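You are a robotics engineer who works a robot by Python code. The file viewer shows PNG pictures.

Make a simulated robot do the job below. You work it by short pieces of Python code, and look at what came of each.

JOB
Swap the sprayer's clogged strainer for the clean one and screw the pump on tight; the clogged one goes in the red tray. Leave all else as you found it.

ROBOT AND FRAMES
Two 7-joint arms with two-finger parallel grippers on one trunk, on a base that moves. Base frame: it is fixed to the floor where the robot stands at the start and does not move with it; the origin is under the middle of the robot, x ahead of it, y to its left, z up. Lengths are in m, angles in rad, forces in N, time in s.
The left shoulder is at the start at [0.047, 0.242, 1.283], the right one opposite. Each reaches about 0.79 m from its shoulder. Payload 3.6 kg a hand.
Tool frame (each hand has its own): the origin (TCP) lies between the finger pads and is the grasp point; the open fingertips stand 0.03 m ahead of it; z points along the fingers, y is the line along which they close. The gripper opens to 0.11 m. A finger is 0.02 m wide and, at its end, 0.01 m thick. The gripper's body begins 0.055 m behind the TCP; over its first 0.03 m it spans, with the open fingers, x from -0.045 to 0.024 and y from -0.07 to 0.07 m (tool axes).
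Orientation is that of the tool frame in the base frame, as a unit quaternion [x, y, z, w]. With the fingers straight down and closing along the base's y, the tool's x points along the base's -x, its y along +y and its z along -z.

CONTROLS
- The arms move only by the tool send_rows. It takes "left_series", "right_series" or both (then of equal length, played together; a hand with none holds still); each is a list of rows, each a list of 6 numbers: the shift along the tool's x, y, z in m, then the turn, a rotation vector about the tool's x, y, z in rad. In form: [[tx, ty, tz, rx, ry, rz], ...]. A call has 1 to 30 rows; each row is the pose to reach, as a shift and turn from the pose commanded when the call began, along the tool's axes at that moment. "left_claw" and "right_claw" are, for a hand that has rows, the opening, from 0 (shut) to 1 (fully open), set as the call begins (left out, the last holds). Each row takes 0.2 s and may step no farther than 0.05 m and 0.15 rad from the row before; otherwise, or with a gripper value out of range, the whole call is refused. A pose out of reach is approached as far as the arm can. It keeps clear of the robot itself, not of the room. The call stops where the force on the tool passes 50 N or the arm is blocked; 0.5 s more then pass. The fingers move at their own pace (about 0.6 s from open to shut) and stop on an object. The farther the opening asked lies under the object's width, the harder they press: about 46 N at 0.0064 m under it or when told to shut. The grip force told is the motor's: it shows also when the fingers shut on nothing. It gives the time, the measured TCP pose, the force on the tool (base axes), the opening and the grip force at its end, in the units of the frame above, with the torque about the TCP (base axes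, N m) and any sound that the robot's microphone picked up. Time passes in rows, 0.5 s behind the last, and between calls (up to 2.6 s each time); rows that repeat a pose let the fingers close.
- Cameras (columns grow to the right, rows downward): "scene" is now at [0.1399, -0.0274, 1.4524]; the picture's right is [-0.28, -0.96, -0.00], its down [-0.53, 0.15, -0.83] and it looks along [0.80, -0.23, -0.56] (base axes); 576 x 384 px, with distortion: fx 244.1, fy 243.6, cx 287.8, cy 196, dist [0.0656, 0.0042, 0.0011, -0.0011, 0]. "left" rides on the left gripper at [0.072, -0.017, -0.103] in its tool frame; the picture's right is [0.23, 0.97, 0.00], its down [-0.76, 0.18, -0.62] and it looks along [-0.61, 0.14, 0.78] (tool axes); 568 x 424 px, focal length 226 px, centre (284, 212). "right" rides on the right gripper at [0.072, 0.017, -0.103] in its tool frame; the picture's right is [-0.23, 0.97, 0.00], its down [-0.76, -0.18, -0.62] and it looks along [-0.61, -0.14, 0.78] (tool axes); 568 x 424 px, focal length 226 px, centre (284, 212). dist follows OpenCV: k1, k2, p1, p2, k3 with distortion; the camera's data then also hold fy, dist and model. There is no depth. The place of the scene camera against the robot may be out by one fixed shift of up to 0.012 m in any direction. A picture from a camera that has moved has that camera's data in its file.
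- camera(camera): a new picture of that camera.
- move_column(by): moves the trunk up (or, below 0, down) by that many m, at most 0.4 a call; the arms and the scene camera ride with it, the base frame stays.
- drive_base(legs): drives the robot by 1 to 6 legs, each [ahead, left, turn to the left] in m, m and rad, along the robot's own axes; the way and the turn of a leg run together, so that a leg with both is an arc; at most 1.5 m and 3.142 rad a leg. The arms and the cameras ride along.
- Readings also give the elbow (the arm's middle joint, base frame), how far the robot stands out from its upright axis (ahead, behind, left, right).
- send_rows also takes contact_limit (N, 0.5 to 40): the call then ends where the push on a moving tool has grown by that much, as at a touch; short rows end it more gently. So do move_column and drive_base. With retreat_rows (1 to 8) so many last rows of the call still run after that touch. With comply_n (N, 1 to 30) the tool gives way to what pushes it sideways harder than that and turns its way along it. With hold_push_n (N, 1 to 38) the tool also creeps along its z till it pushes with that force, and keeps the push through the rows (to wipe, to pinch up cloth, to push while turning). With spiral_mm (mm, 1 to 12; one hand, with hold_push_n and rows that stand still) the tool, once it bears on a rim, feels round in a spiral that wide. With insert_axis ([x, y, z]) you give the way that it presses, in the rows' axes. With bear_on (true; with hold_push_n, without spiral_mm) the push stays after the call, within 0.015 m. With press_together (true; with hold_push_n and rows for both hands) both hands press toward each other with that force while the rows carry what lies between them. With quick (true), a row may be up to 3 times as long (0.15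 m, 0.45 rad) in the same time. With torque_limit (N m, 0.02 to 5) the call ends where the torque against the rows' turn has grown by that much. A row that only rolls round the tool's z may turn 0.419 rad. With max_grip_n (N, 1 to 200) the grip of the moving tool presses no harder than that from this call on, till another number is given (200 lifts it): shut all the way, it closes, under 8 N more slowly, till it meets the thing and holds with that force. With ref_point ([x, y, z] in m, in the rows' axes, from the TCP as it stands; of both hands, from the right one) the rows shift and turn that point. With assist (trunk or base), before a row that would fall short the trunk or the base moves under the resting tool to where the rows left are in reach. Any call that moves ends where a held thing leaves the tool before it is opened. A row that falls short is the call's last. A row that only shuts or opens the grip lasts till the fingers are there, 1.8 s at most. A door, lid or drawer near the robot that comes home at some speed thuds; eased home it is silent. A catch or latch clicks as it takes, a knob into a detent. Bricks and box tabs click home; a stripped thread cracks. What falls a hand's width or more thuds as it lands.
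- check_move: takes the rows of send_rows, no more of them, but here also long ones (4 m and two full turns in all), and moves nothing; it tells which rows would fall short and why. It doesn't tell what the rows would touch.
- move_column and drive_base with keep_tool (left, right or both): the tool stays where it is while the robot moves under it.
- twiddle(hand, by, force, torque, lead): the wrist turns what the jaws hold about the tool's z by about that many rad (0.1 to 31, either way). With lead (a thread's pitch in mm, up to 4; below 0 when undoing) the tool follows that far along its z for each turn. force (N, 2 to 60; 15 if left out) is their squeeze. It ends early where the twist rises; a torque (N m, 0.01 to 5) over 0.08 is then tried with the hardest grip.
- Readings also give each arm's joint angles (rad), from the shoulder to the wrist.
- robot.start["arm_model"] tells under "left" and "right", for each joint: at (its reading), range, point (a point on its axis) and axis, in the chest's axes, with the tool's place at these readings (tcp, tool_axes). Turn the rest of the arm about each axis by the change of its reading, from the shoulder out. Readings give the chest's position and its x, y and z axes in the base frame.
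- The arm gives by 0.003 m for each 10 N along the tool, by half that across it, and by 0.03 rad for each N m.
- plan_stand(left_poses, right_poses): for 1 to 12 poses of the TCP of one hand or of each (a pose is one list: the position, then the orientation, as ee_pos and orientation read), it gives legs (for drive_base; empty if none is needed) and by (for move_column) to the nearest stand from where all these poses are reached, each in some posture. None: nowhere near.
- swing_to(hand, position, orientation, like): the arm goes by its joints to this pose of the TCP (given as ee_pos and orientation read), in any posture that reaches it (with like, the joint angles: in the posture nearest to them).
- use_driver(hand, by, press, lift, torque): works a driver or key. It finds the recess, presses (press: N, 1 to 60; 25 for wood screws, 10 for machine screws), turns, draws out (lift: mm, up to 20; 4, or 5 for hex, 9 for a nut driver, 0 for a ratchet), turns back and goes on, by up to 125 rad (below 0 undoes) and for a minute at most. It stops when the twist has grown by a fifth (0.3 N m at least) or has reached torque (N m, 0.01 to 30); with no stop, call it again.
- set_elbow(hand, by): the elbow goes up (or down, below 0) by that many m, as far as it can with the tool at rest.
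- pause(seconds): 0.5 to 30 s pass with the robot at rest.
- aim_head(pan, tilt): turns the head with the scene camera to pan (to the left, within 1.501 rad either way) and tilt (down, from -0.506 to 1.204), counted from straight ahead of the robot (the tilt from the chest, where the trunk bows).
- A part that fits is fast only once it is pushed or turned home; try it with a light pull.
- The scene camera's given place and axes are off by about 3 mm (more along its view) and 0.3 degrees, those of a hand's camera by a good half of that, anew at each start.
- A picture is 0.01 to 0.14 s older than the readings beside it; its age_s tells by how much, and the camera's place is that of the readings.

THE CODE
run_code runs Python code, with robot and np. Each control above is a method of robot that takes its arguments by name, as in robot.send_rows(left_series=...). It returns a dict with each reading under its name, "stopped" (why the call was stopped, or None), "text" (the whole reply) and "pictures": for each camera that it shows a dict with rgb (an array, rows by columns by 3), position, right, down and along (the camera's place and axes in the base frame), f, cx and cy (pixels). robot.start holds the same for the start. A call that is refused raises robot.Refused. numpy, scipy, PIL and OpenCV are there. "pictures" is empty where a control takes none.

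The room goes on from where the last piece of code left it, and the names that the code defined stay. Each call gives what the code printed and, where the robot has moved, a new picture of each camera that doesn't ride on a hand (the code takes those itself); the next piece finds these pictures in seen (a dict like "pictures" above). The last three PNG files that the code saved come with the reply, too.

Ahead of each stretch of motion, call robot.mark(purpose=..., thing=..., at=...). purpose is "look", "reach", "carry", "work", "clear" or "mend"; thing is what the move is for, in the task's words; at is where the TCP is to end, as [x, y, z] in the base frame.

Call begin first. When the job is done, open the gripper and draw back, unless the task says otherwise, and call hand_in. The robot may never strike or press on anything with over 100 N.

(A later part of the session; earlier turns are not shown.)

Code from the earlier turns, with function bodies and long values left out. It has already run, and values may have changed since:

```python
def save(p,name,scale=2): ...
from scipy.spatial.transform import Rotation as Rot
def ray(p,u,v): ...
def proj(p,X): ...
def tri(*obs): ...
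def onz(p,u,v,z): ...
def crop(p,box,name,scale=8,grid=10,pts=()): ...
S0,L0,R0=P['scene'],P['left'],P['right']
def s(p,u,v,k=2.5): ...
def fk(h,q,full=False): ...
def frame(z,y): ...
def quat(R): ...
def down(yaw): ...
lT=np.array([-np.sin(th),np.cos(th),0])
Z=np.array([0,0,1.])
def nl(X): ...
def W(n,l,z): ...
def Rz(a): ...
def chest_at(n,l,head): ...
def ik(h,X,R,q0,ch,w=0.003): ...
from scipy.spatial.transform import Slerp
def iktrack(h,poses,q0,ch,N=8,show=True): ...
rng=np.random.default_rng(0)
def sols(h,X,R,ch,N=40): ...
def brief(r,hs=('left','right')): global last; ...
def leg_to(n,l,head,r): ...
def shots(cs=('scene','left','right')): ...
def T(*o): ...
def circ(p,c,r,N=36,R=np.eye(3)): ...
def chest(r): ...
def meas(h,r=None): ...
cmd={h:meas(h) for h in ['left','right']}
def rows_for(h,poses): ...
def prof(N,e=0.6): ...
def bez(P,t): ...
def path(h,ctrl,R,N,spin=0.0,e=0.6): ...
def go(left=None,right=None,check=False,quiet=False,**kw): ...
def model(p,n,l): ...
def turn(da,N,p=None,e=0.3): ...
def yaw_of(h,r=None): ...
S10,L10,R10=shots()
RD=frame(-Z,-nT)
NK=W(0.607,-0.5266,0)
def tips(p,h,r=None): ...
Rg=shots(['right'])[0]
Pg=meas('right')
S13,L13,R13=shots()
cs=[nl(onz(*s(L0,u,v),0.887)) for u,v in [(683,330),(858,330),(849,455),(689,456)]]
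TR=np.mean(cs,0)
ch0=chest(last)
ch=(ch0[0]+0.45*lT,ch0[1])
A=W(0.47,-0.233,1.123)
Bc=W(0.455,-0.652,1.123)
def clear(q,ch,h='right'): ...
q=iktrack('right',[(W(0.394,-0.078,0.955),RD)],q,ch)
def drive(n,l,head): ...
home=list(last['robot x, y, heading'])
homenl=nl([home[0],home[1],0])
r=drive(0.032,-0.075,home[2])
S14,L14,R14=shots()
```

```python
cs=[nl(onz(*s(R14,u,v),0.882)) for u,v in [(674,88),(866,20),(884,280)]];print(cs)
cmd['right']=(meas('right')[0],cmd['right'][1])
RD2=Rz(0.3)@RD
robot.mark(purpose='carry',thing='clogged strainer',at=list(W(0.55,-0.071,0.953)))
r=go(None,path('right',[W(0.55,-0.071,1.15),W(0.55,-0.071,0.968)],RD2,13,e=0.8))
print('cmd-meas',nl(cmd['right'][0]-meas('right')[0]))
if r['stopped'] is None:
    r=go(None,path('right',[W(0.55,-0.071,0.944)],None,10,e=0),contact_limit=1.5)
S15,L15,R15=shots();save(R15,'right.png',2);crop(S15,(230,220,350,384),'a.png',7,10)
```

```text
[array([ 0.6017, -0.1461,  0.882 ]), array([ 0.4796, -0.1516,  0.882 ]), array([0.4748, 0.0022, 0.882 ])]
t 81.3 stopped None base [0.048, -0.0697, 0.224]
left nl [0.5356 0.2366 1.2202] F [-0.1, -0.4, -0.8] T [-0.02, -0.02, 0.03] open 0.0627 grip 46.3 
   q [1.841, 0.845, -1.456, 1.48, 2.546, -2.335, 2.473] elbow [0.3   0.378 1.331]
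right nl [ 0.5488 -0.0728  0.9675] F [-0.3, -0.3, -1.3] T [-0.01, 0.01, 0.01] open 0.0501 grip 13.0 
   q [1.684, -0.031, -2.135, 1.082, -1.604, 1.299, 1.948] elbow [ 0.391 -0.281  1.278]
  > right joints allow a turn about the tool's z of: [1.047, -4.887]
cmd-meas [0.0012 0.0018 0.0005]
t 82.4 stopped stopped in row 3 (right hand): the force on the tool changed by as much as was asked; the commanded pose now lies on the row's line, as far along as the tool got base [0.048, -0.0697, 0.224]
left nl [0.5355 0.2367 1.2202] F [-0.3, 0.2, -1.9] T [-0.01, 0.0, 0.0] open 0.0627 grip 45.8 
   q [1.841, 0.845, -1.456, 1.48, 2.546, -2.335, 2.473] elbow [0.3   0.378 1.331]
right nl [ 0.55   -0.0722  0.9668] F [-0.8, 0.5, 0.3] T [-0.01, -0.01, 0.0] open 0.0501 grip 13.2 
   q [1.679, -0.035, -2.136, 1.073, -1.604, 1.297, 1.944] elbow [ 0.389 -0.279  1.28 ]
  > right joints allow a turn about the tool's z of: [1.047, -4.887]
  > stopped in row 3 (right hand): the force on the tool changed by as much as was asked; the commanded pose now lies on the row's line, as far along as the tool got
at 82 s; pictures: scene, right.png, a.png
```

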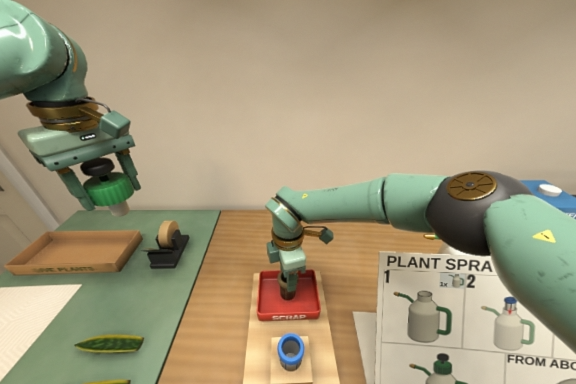

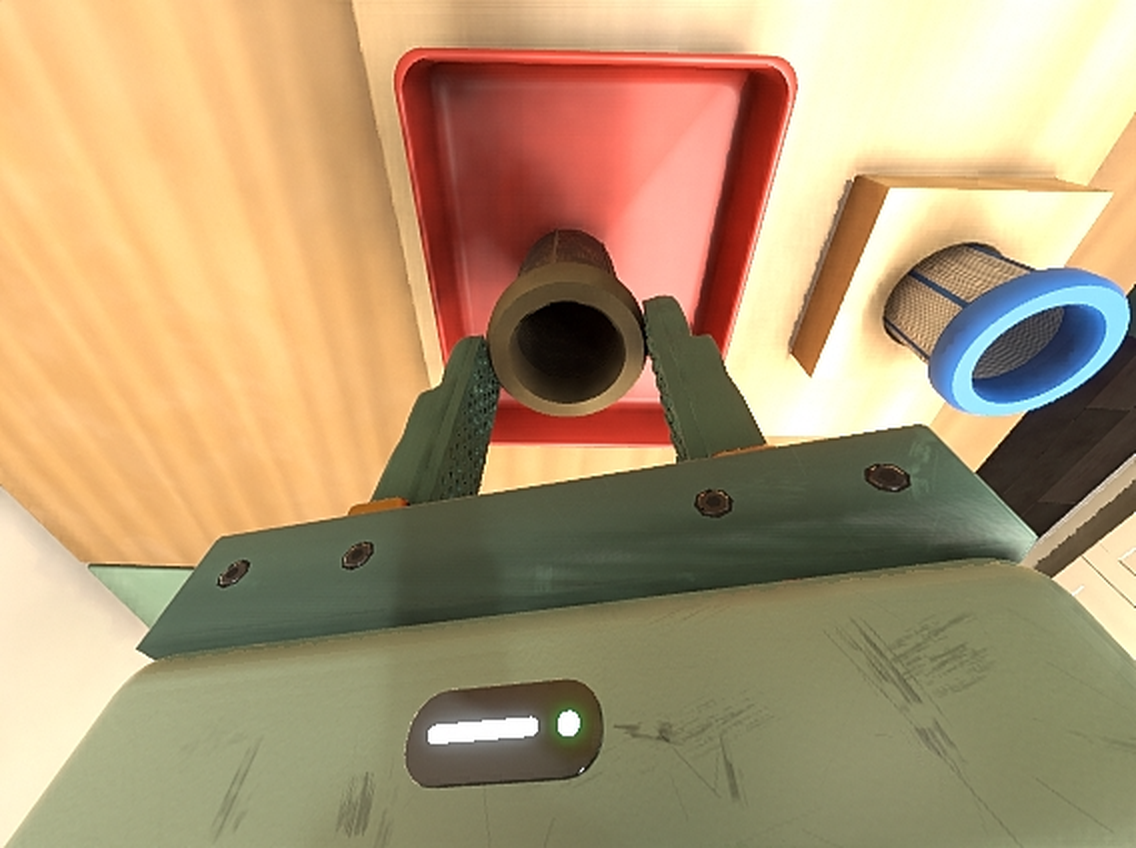

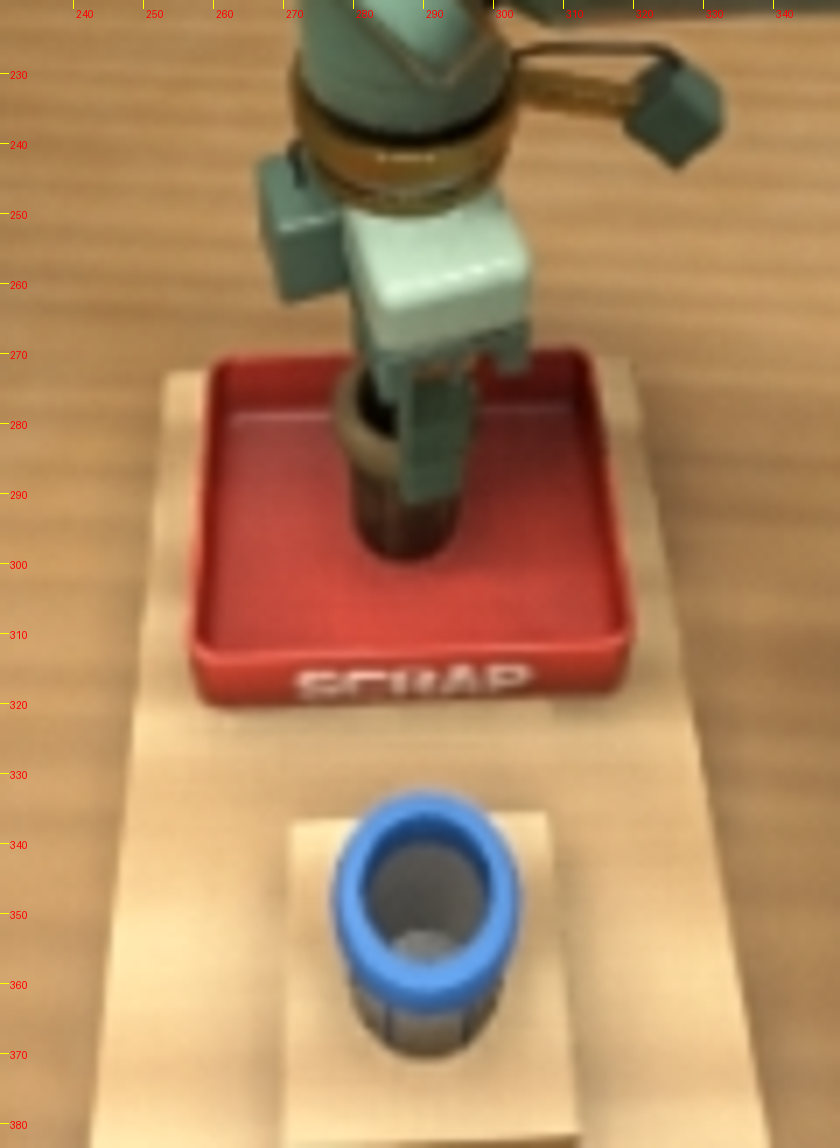

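```python
cmd['right']=(W(0.55,-0.071,meas('right')[0][2]),RD2)
r=go(None,path('right',[W(0.55,-0.071,0.940)],None,14,e=0),contact_limit=3)
S15,L15,R15=shots();save(R15,'right.png',2);crop(S15,(230,220,350,384),'a.png',7,10)
```

```text
t 83.4 stopped stopped in row 2 (right hand): the force on the tool changed by as much as was asked; the commanded pose now lies on the row's line, as far along as the tool got base [0.048, -0.0697, 0.224]
left nl [0.5354 0.2366 1.2203] F [0.2, 0.2, -1.0] T [0.02, -0.02, 0.0] open 0.0627 grip 46.3 
   q [1.841, 0.845, -1.456, 1.48, 2.546, -2.335, 2.471] elbow [0.3   0.378 1.331]
right nl [ 0.5499 -0.0719  0.9669] F [0.2, -0.4, 0.8] T [0.01, 0.01, -0.03] open 0.0501 grip 13.6 
   q [1.679, -0.035, -2.135, 1.072, -1.606, 1.297, 1.944] elbow [ 0.389 -0.279  1.28 ]
  > right joints allow a turn about the tool's z of: [1.047, -4.887]
  > stopped in row 2 (right hand): the force on the tool changed by as much as was asked; the commanded pose now lies on the row's line, as far along as the tool got
at 83 s; pictures: scene, right.png, a.png
```

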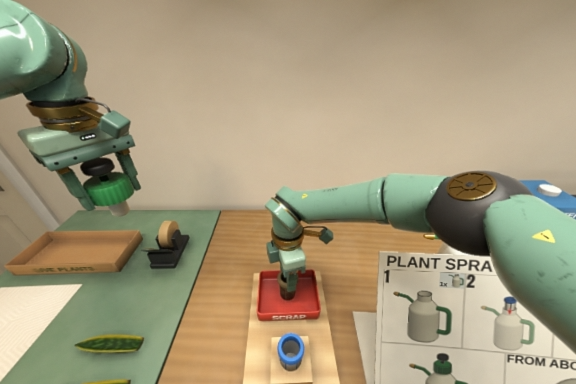

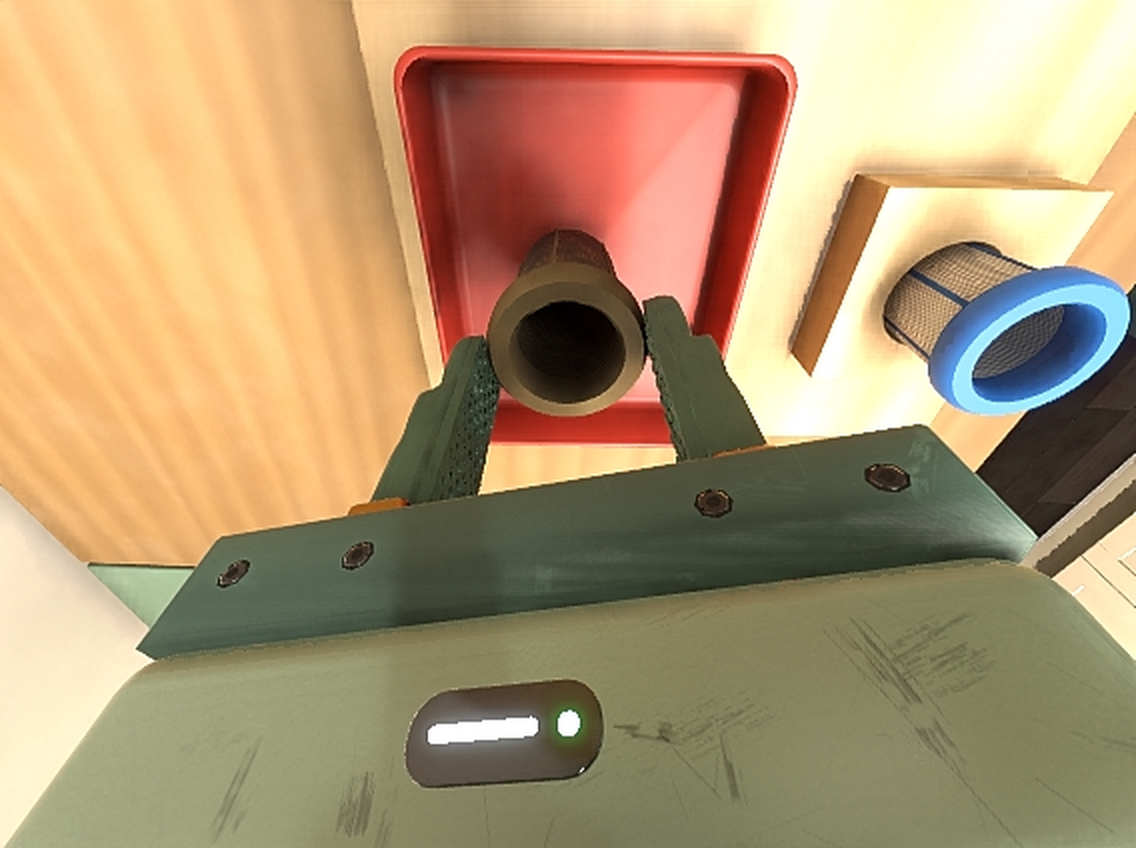

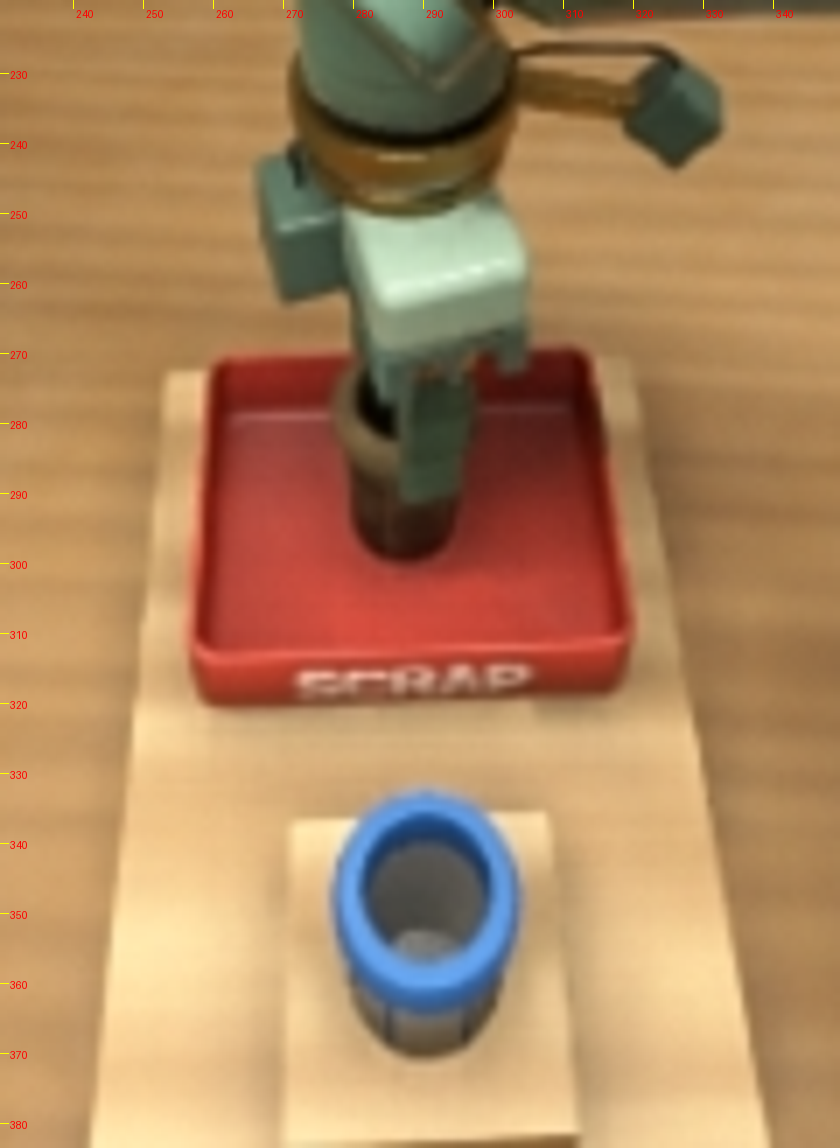

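```python
from scipy.ndimage import map_coordinates, gaussian_filter
from scipy.optimize import minimize
def edge_score(p,c,r_,d=0.0008,R=np.eye(3),N=72):
    im=np.asarray(p['rgb']).astype(float)
    a=np.array(circ(p,c,r_+d,N,R));b=np.array(circ(p,c,r_-d,N,R))
    f=lambda q:np.stack([map_coordinates(im[...,k],[q[:,1],q[:,0]],order=1,mode='nearest') for k in range(3)],1)
    return np.sqrt(np.linalg.norm(f(a)-f(b),axis=1)).mean()
print(T(s(R15,1040,343,2),s(R14,1040,125),(S15,290.5,346.3)))
best=None
for n0 in [0.385,0.39,0.395]:
  for z0 in [0.935,0.942]:
    o=minimize(lambda x:-(edge_score(R15,W(*(x[:3]/1000)),x[3]/1000)+edge_score(R14,W(*(x[:3]/1000)),x[3]/1000,0.0015)),[n0*1000,-78,z0*1000,18],method='Nelder-Mead',options=dict(initial_simplex=np.array([n0*1000,-78,z0*1000,18])+np.vstack([np.zeros(4),np.diag([2,2,2,.5])])))
    print(o.x.round(1),o.fun.round(2))
    if best is None or o.fun<best.fun: best=o
CS=W(*(best.x[:3]/1000))
crop(R15,(420,100,568,220),'a.png',8,10,circ(R15,CS,0.018)+circ(R15,CS-0.003*Z,0.0255))
crop(R14,(370,10,450,90),'b.png',10,10,circ(R14,CS,0.018)+circ(R14,CS-0.003*Z,0.0255))
```

```text
(array([ 0.3949, -0.0824,  0.9356]), [0.0029, 0.0013, 0.0019])
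[388.7 -84.3 936.7  18.5] -15.89
[394.1 -81.5 936.4  18.5] -30.61
[394.1 -81.5 936.4  18.5] -30.61
[394.1 -81.5 936.4  18.5] -30.61
[394.2 -81.5 936.5  18.5] -30.61
[397.  -82.8 943.1  18.2] -25.15
at 83 s; pictures: a.png, b.png
```

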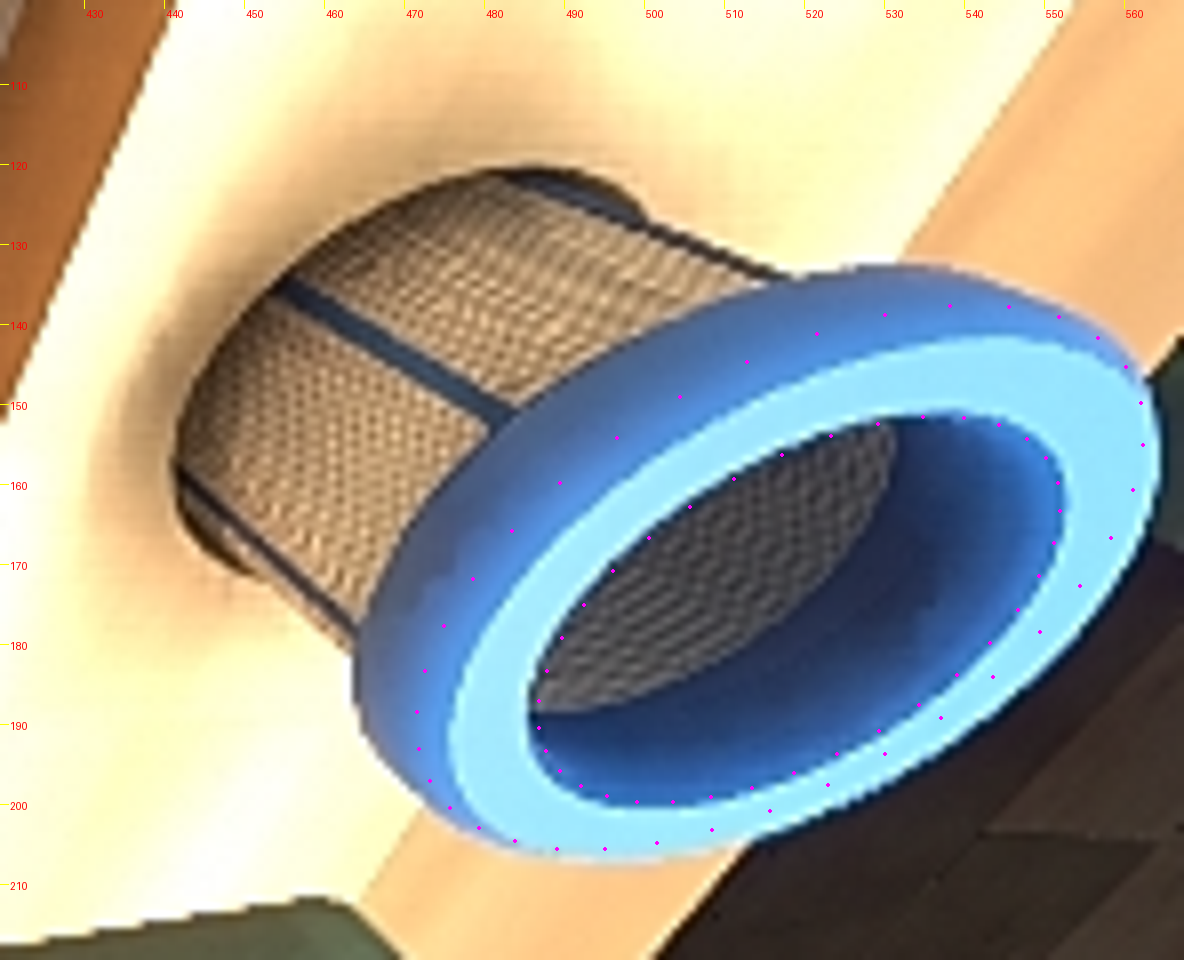

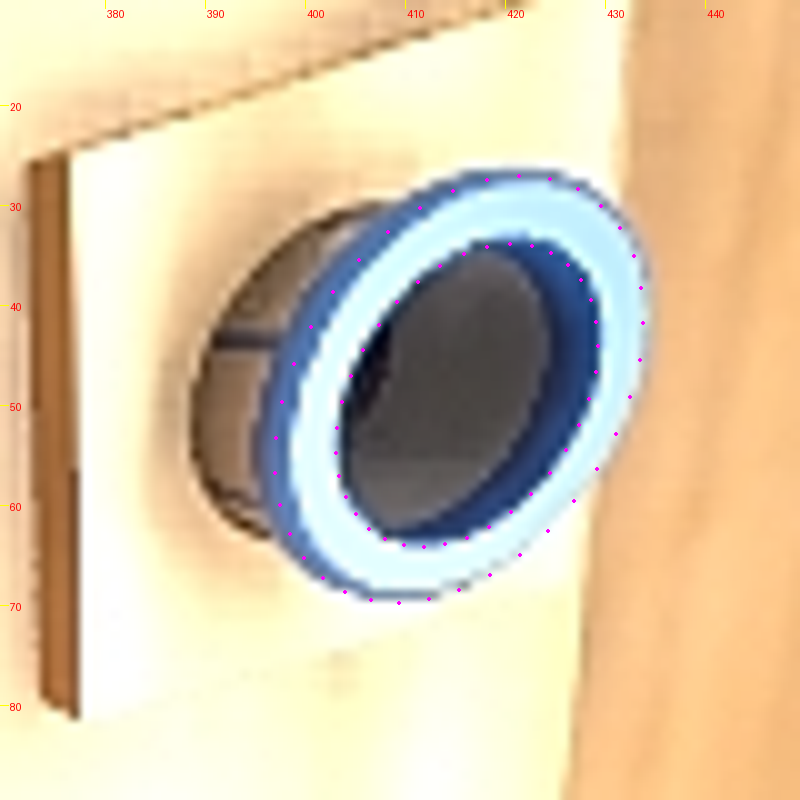

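```python
cmd['right']=(W(0.55,-0.0715,meas('right')[0][2]),RD2)
RD3=Rz(0.75)@RD
robot.mark(purpose='reach',thing='clean strainer',at=list(CS+0.024*Z))
p0=cmd['right'][0]
pr=[cmd['right']]*3+path('right',[p0+0.075*Z,CS+0.1*Z,CS+0.024*Z],RD3,13,e=0.8)
r=go(None,pr,right_claw=0.66)
print('cmd-meas',nl(cmd['right'][0]-meas('right')[0]))
S16,L16,R16=shots()
def fitring(p,c0,r0=0.0185,fixz=False,d=0.0006):
    best=None
    for k in range(12):
        x0=np.array(c0)*1000+(rng.normal(0,1.5,3) if k else 0)
        g=(lambda x:np.array([x[0]/1000,x[1]/1000,c0[2]])) if fixz else (lambda x:x/1000)
        o=minimize(lambda x:-edge_score(p,g(x),r0,d),x0,method='Nelder-Mead',options=dict(initial_simplex=x0+np.vstack([np.zeros(3),np.eye(3)*1.5]),xatol=0.02,fatol=0.01))
        if best is None or o.fun<best.fun: best=o
    return g(best.x),best.fun
def incam(p,X): d=X-p['position'];return np.array([d@p['right'],d@p['down'],d@p['along']]).round(4)
c1,f1=fitring(R16,CS);c0,f0=fitring(Rg,NK+1.0625*Z)
print(nl(c1),f1,incam(R16,c1),(meas('right')[1].T@(c1-meas('right')[0])).round(4));print(nl(c0),f0,incam(Rg,c0),(Pg[1].T@(c0-Pg[0])).round(4))
crop(R16,(200,100,370,230),'right.png',8,10,circ(R16,c1,0.0185));crop(Rg,(200,100,370,230),'b.png',8,10,circ(Rg,c0,0.0185))
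```

```text
t 87.2 stopped None base [0.048, -0.0697, 0.224]
left nl [0.5355 0.2366 1.2203] F [1.0, -0.3, 0.2] T [0.02, 0.01, -0.02] open 0.0627 grip 45.8 
   q [1.841, 0.845, -1.456, 1.48, 2.546, -2.335, 2.471] elbow [0.3   0.378 1.331]
right nl [ 0.3937 -0.0826  0.9598] F [-0.8, 1.1, -0.4] T [-0.01, 0.01, 0.01] open 0.0722 grip 0.3 
   q [1.798, 0.082, -2.178, 1.812, -1.857, 1.129, 2.203] elbow [ 0.393 -0.319  1.314]
  > right joints allow a turn about the tool's z of: [1.396, -5.236]
cmd-meas [0.0004 0.0011 0.0006]
[ 0.3982 -0.081   0.937 ] -11.401943001103547 [-0.0044 -0.02    0.1439] [ 0.0018 -0.0044  0.0228]
[ 0.6064 -0.526   1.0604] -9.2105714745497 [-0.0004 -0.0219  0.1458] [ 0.0003 -0.0003  0.0257]
at 87 s; pictures: scene, right.png, b.png
```

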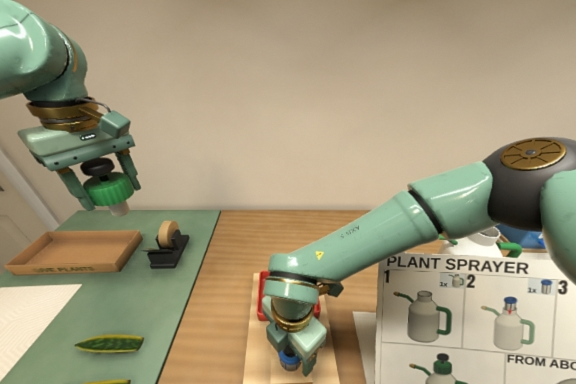

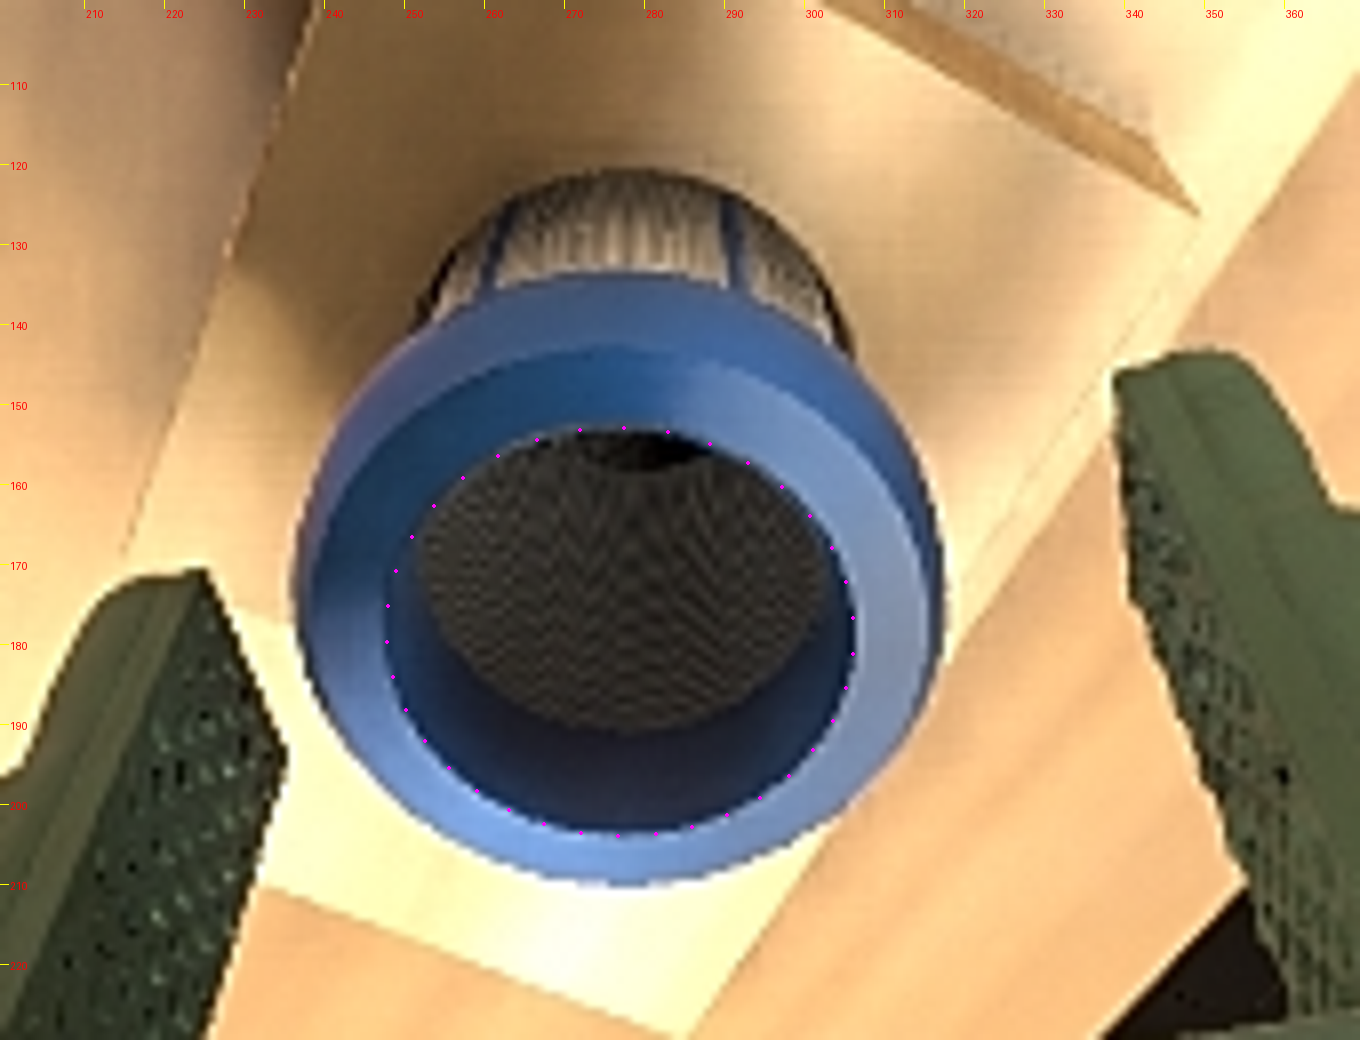

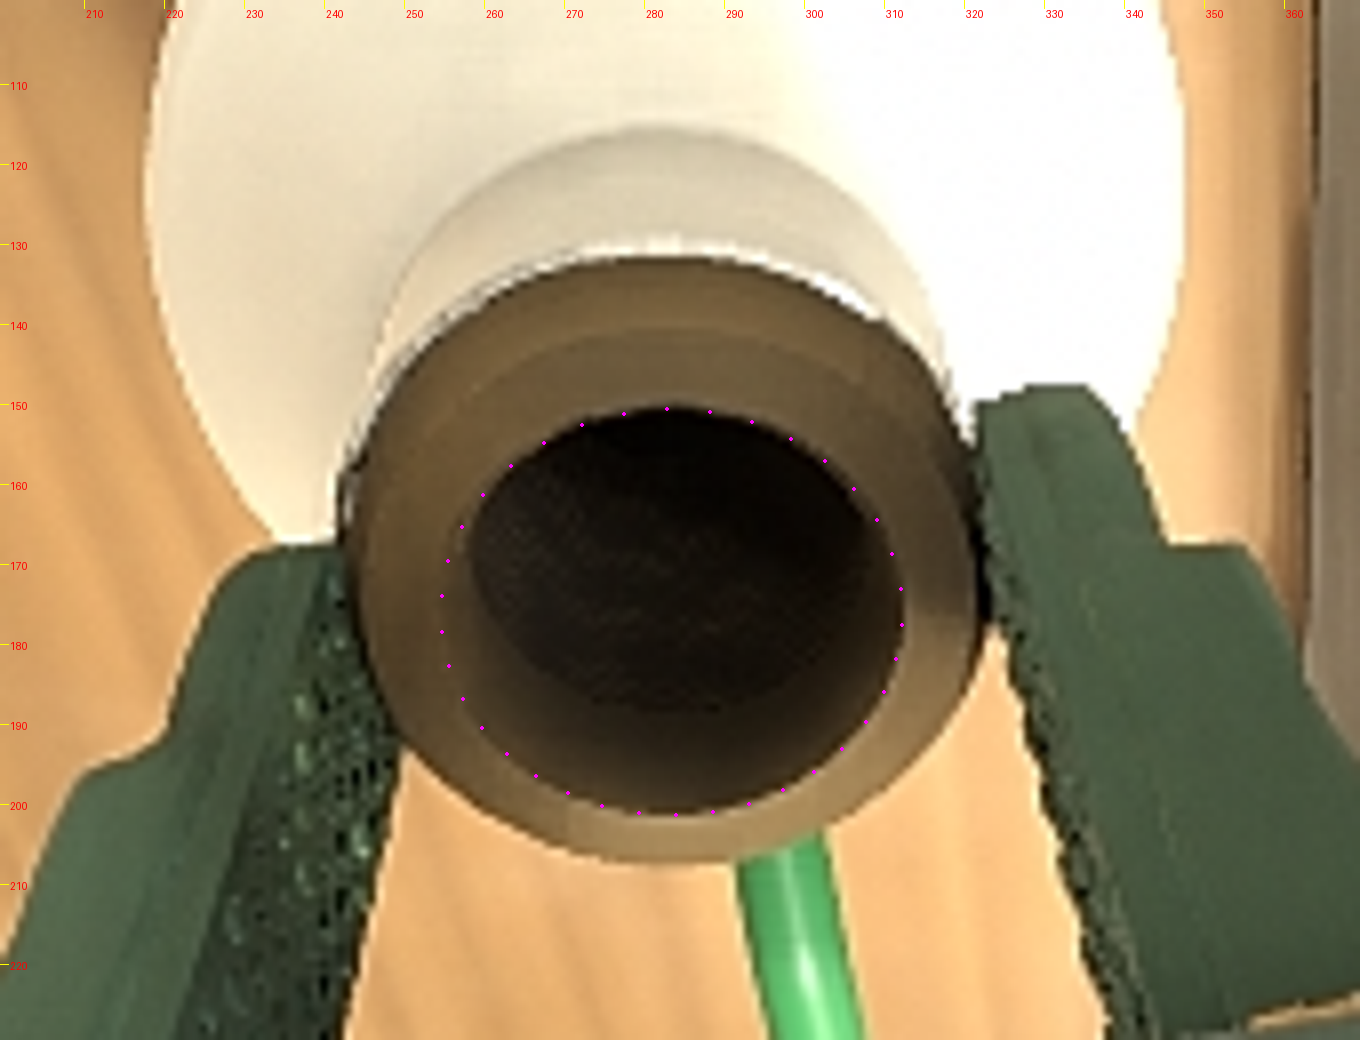

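```python
dc=incam(R16,c1)-incam(Rg,c0);dw=dc[0]*R16['right']+dc[1]*R16['down']+dc[2]*R16['along']-0.0005*Z;print(nl(dw))
pr=path('right',[cmd['right'][0]+dw],None,1)
r=go(None,pr*6,right_claw=0,max_grip_n=15)
R17=shots(['right'])[0];c2,f=fitring(R17,c1);print(incam(R17,c2),f)
if r['right_grip_force']>8 and abs(r['right_opening']-0.05)<0.002:
    p0=cmd['right'][0]
    b=last['robot x, y, heading'];tgt=np.array([b[0],b[1],0])+Rz(b[2]-home[2])@(NK+1.245*Z-np.array([home[0],home[1],0]))
    robot.mark(purpose='carry',thing='clean strainer',at=list(NK+1.086*Z))
    up=[(p0+Z*d,RD3) for d in [0.004,0.012,0.026,0.045,0.068,0.095]]
    sl=Slerp([0,1],Rot.from_matrix([RD3,Rz(b[2]-home[2])@RD]))
    ts=np.sin(np.linspace(0,1.3,12)[1:])/np.sin(1.3)
    pr=up+[(bez([up[-1][0],p0+0.22*Z,tgt],t),sl(min(t,1)).as_matrix()) for t in ts]
    r=go(None,pr)
    S18,L18,R18=shots();save(R18,'right.png',2);crop(S18,(230,130,350,384),'a.png',5,10)
```

```text
[0.0033 0.0022 0.0022]
t 89.0 stopped None base [0.048, -0.0697, 0.224]
left nl [0.5355 0.2367 1.2203] F [0.5, -0.4, -0.6] T [-0.03, 0.01, -0.04] open 0.0627 grip 46.2 
   q [1.841, 0.845, -1.456, 1.48, 2.546, -2.335, 2.471] elbow [0.3   0.378 1.331]
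right nl [ 0.3986 -0.0793  0.962 ] F [0.0, 0.4, 0.0] T [-0.01, -0.02, -0.04] open 0.0512 grip 11.5 
   q [1.799, 0.077, -2.171, 1.791, -1.838, 1.14, 2.176] elbow [ 0.389 -0.316  1.314]
  > left_mean force: [0.12, -0.04, -1.02]
  > right_mean force: [0.1, 0.18, 0.03]
  > right joints allow a turn about the tool's z of: [0.873, -5.236]
[-0.0004 -0.0218  0.1457] -11.858626716828196
t 92.9 stopped None base [0.048, -0.0697, 0.224]
left nl [0.5356 0.2367 1.2202] F [0.2, 0.4, -1.0] T [-0.05, -0.01, 0.0] open 0.0627 grip 45.9 
   q [1.854, 0.845, -1.459, 1.478, 2.557, -2.342, 2.477] elbow [0.297 0.381 1.332]
right nl [ 0.5988 -0.0736  1.2427] F [-0.8, 0.2, -0.4] T [0.02, -0.01, -0.01] open 0.0511 grip 13.6 
   q [2.084, -0.209, -2.147, 0.529, -1.466, 2.021, 1.536] elbow [ 0.358 -0.228  1.393]
  > right joints allow a turn about the tool's z of: [1.396, -4.538]
at 93 s; pictures: scene, right.png, a.png
```

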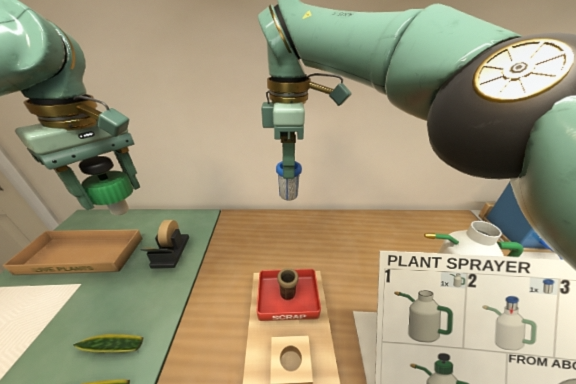

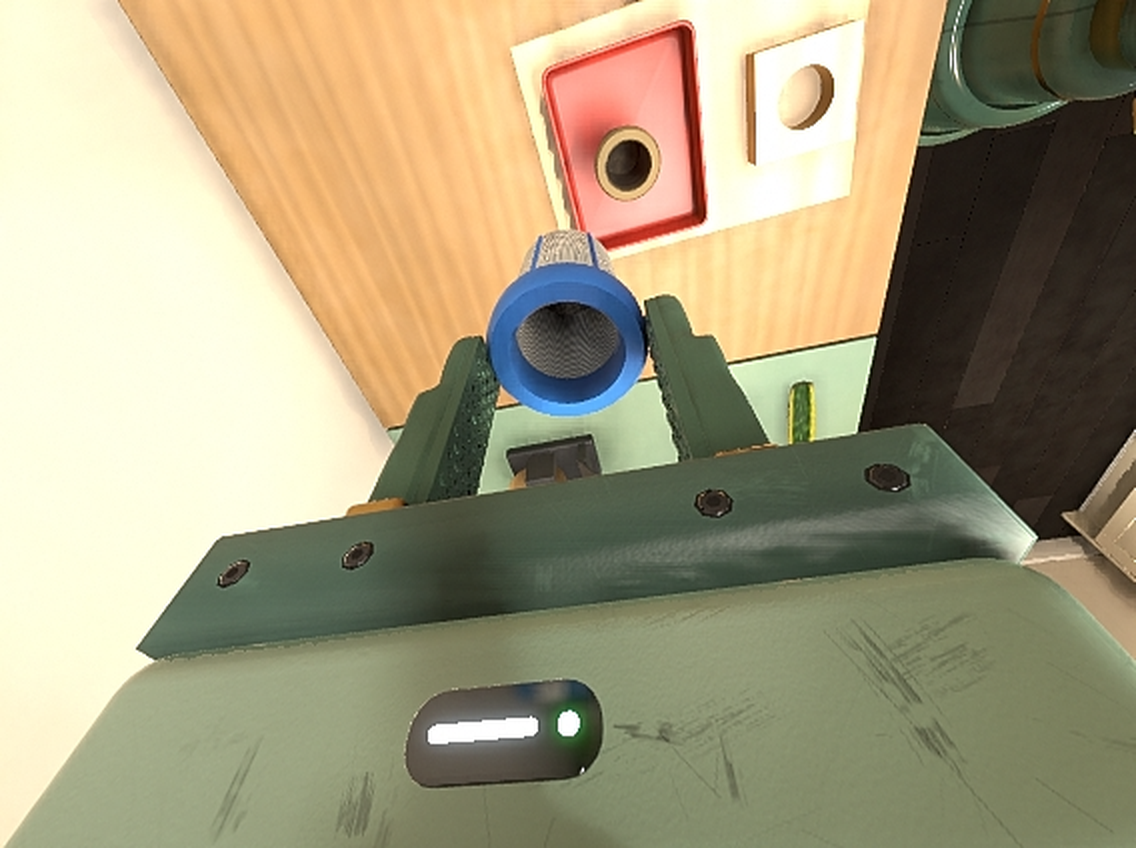

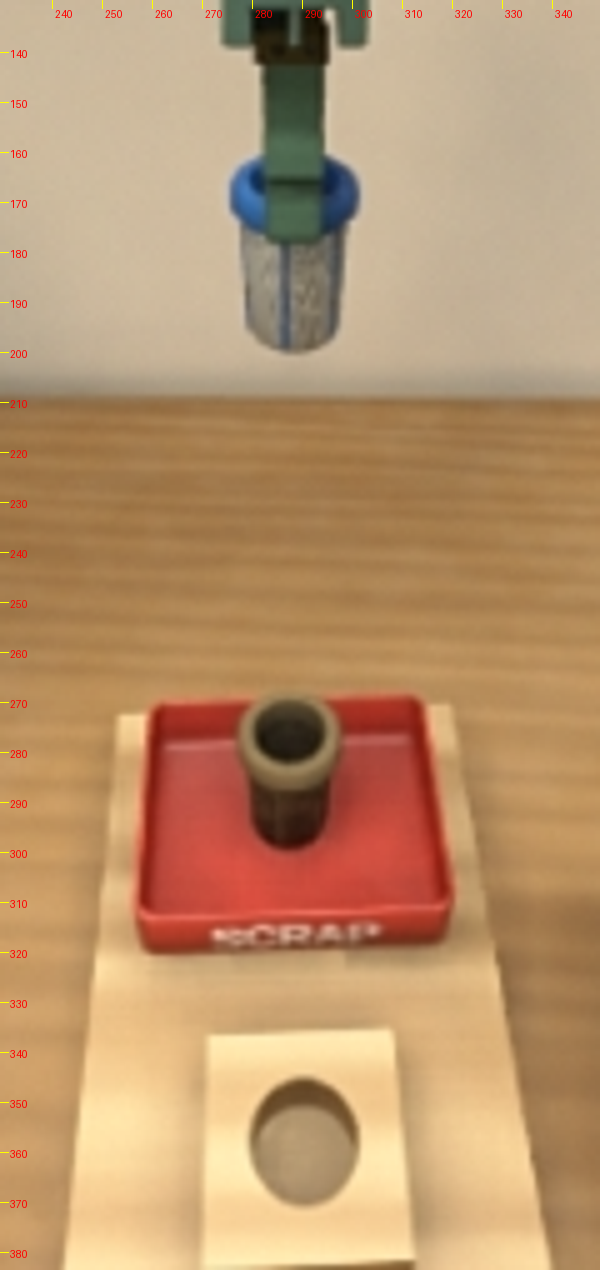

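```python
robot.mark(purpose='carry',thing='clean strainer',at=list(NK+1.086*Z))
r=drive(0.044,homenl[1],home[2]);print(r['chest position'],r['chest axes'])
S19,L19,R19=shots()
def neckfit(p,c0):
    return fitring(p,c0,0.025,fixz=True,d=0.001)
crop(R19,(220,30,350,150),'a.png',8,10,circ(R19,NK+1.053*Z,0.025));crop(R13,(220,30,350,150),'b.png',8,10,circ(R13,NK+1.053*Z,0.025))
```

```text
[0.010237101953871572, -0.4479191504953058, -0.01100000000000001]
t 95.8 stopped None base [0.1566, -0.5164, 0.213]
left nl [ 0.5507 -0.2291  1.2208] F [1.0, -0.2, -0.9] T [-0.02, -0.03, 0.0] open 0.0627 grip 46.0 
   q [1.852, 0.845, -1.459, 1.478, 2.557, -2.342, 2.477] elbow [ 0.316 -0.082  1.327]
right nl [ 0.6095 -0.5373  1.2435] F [0.7, -0.5, 0.0] T [-0.03, -0.03, 0.0] open 0.0511 grip 13.5 
   q [2.086, -0.208, -2.145, 0.532, -1.466, 2.019, 1.539] elbow [ 0.37  -0.694  1.393]
left cmd-meas [ 0.0023 -0.0018 -0.0008]
right cmd-meas [ 0.0002 -0.001   0.0015]
[0.1829, -0.5083, 1.2805] [[0.9747, 0.2099, -0.0763], [-0.2106, 0.9776, -0.0014], [0.0743, 0.0174, 0.9971]]
at 96 s; pictures: scene, a.png, b.png
```

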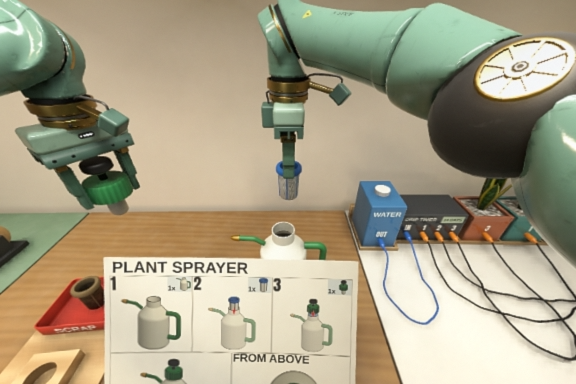

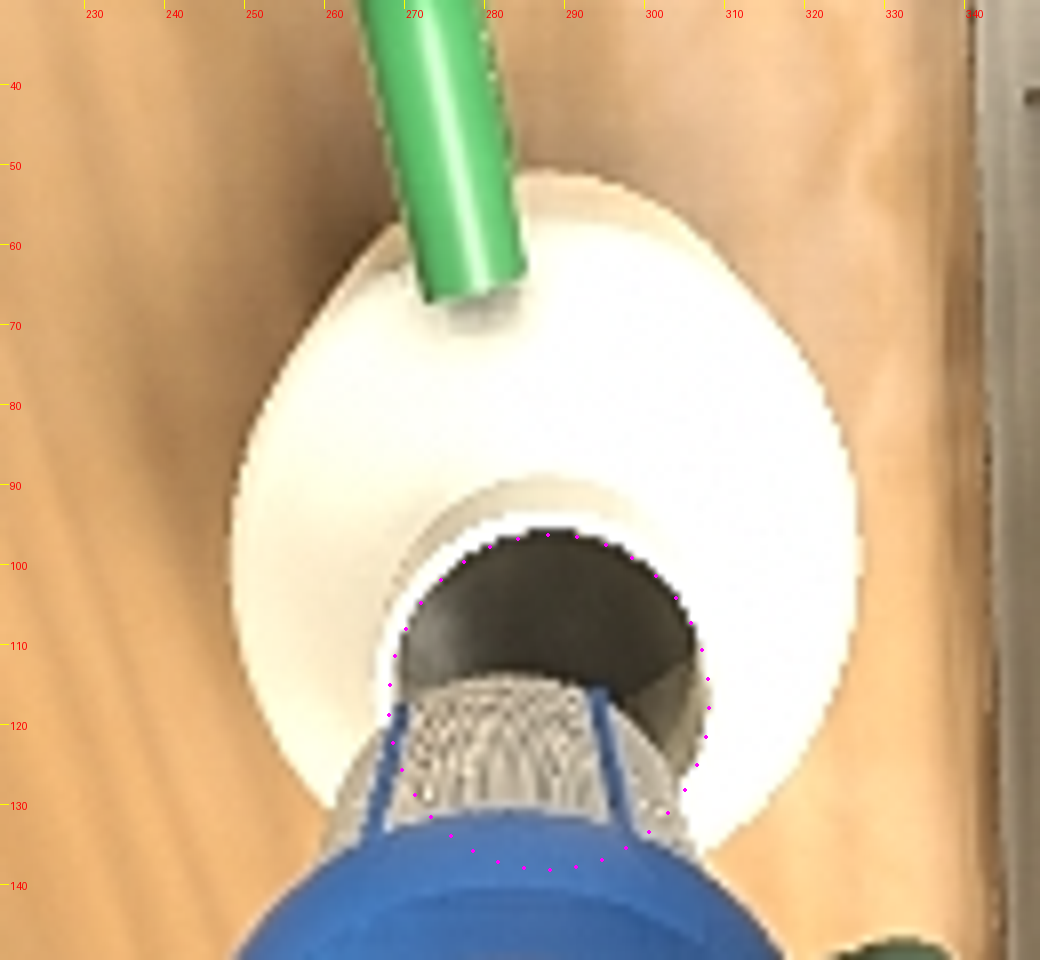

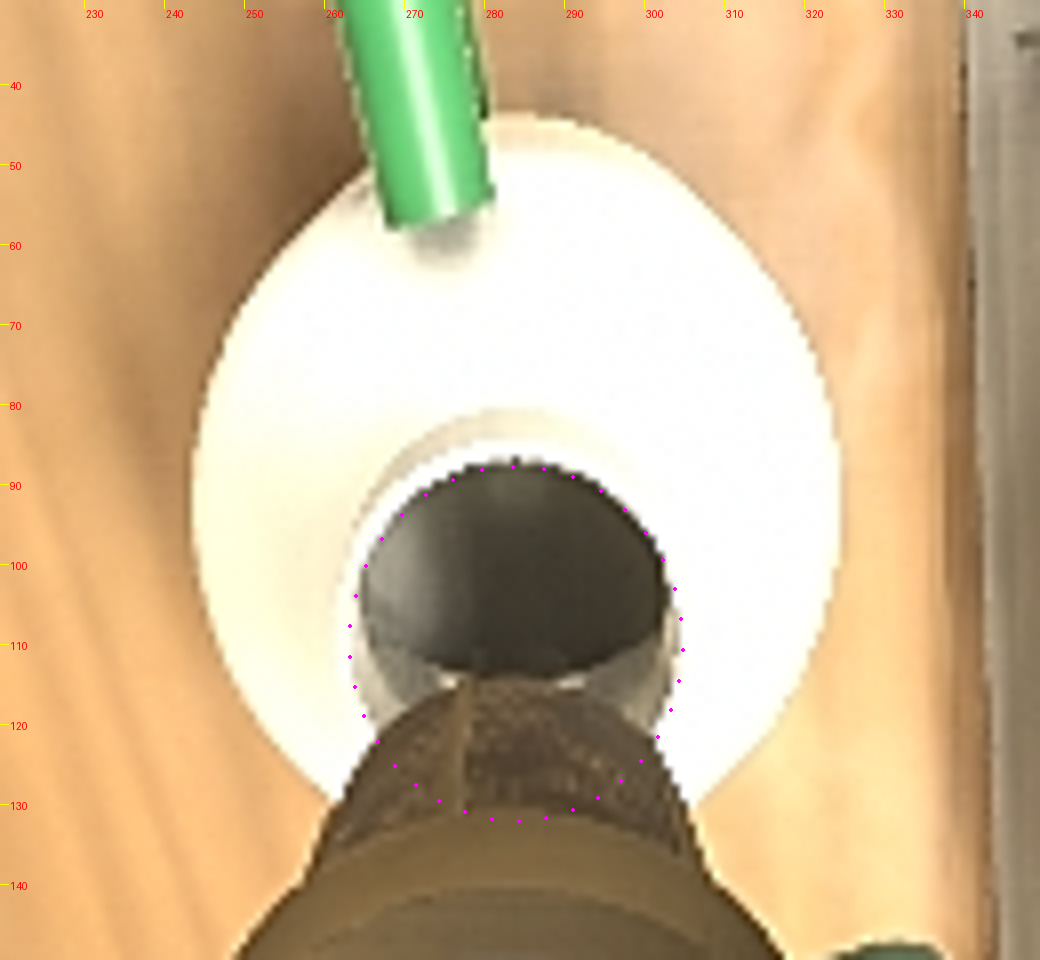

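```python
cmd['right']=(meas('right')[0],cmd['right'][1])
r=go(None,path('right',[NK+1.21*Z,NK+1.164*Z],RD,6))
err=cmd['right'][0]-meas('right')[0];print('cmd-meas',nl(err),meas('right')[1][:,2].round(4))
if np.linalg.norm(err[:2])<0.0022:
    pr=[(NK+z*Z,RD) for z in list(np.arange(1.159,1.0935,-0.005))+list(np.arange(1.092,1.0805,-0.0015))]
    r=go(None,pr,contact_limit=3)
S20,L20,R20=shots();crop(R20,(200,100,370,230),'right.png',8,10);crop(S20,(230,160,350,270),'a.png',10,10)
```

```text
t 97.6 stopped None base [0.1566, -0.5161, 0.212]
left nl [ 0.5511 -0.2282  1.2219] F [0.9, 0.3, -1.1] T [-0.02, 0.02, 0.03] open 0.0627 grip 46.3 
   q [1.854, 0.845, -1.459, 1.478, 2.557, -2.342, 2.477] elbow [ 0.316 -0.082  1.327]
right nl [ 0.607  -0.5271  1.1637] F [-0.4, 0.4, -0.7] T [0.01, 0.01, -0.02] open 0.0511 grip 13.1 
   q [1.981, -0.152, -2.098, 0.731, -1.47, 1.77, 1.782] elbow [ 0.38  -0.71   1.368]
  > right joints allow a turn about the tool's z of: [1.222, -4.712]
cmd-meas [-0.      0.0005  0.0003] [-0.0013 -0.0016 -1.    ]
t 102.1 stopped stopped in row 20 (right hand): the force on the tool changed by as much as was asked; the commanded pose now lies on the row's line, as far along as the tool got base [0.1566, -0.5161, 0.212]
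left nl [ 0.5511 -0.2281  1.2218] F [-0.3, 0.0, -0.6] T [-0.01, -0.01, 0.02] open 0.0627 grip 46.0 
   q [1.852, 0.845, -1.459, 1.478, 2.557, -2.342, 2.477] elbow [ 0.316 -0.082  1.327]
right nl [ 0.6084 -0.5287  1.0859] F [0.4, 0.1, 0.0] T [0.03, 0.02, 0.02] open 0.0511 grip 13.6 
   q [1.854, -0.129, -2.103, 0.794, -1.497, 1.604, 1.897] elbow [ 0.391 -0.716  1.328]
  > right joints allow a turn about the tool's z of: [1.047, -4.887]
  > stopped in row 20 (right hand): the force on the tool changed by as much as was asked; the commanded pose now lies on the row's line, as far along as the tool got
at 102 s; pictures: scene, right.png, a.png
```

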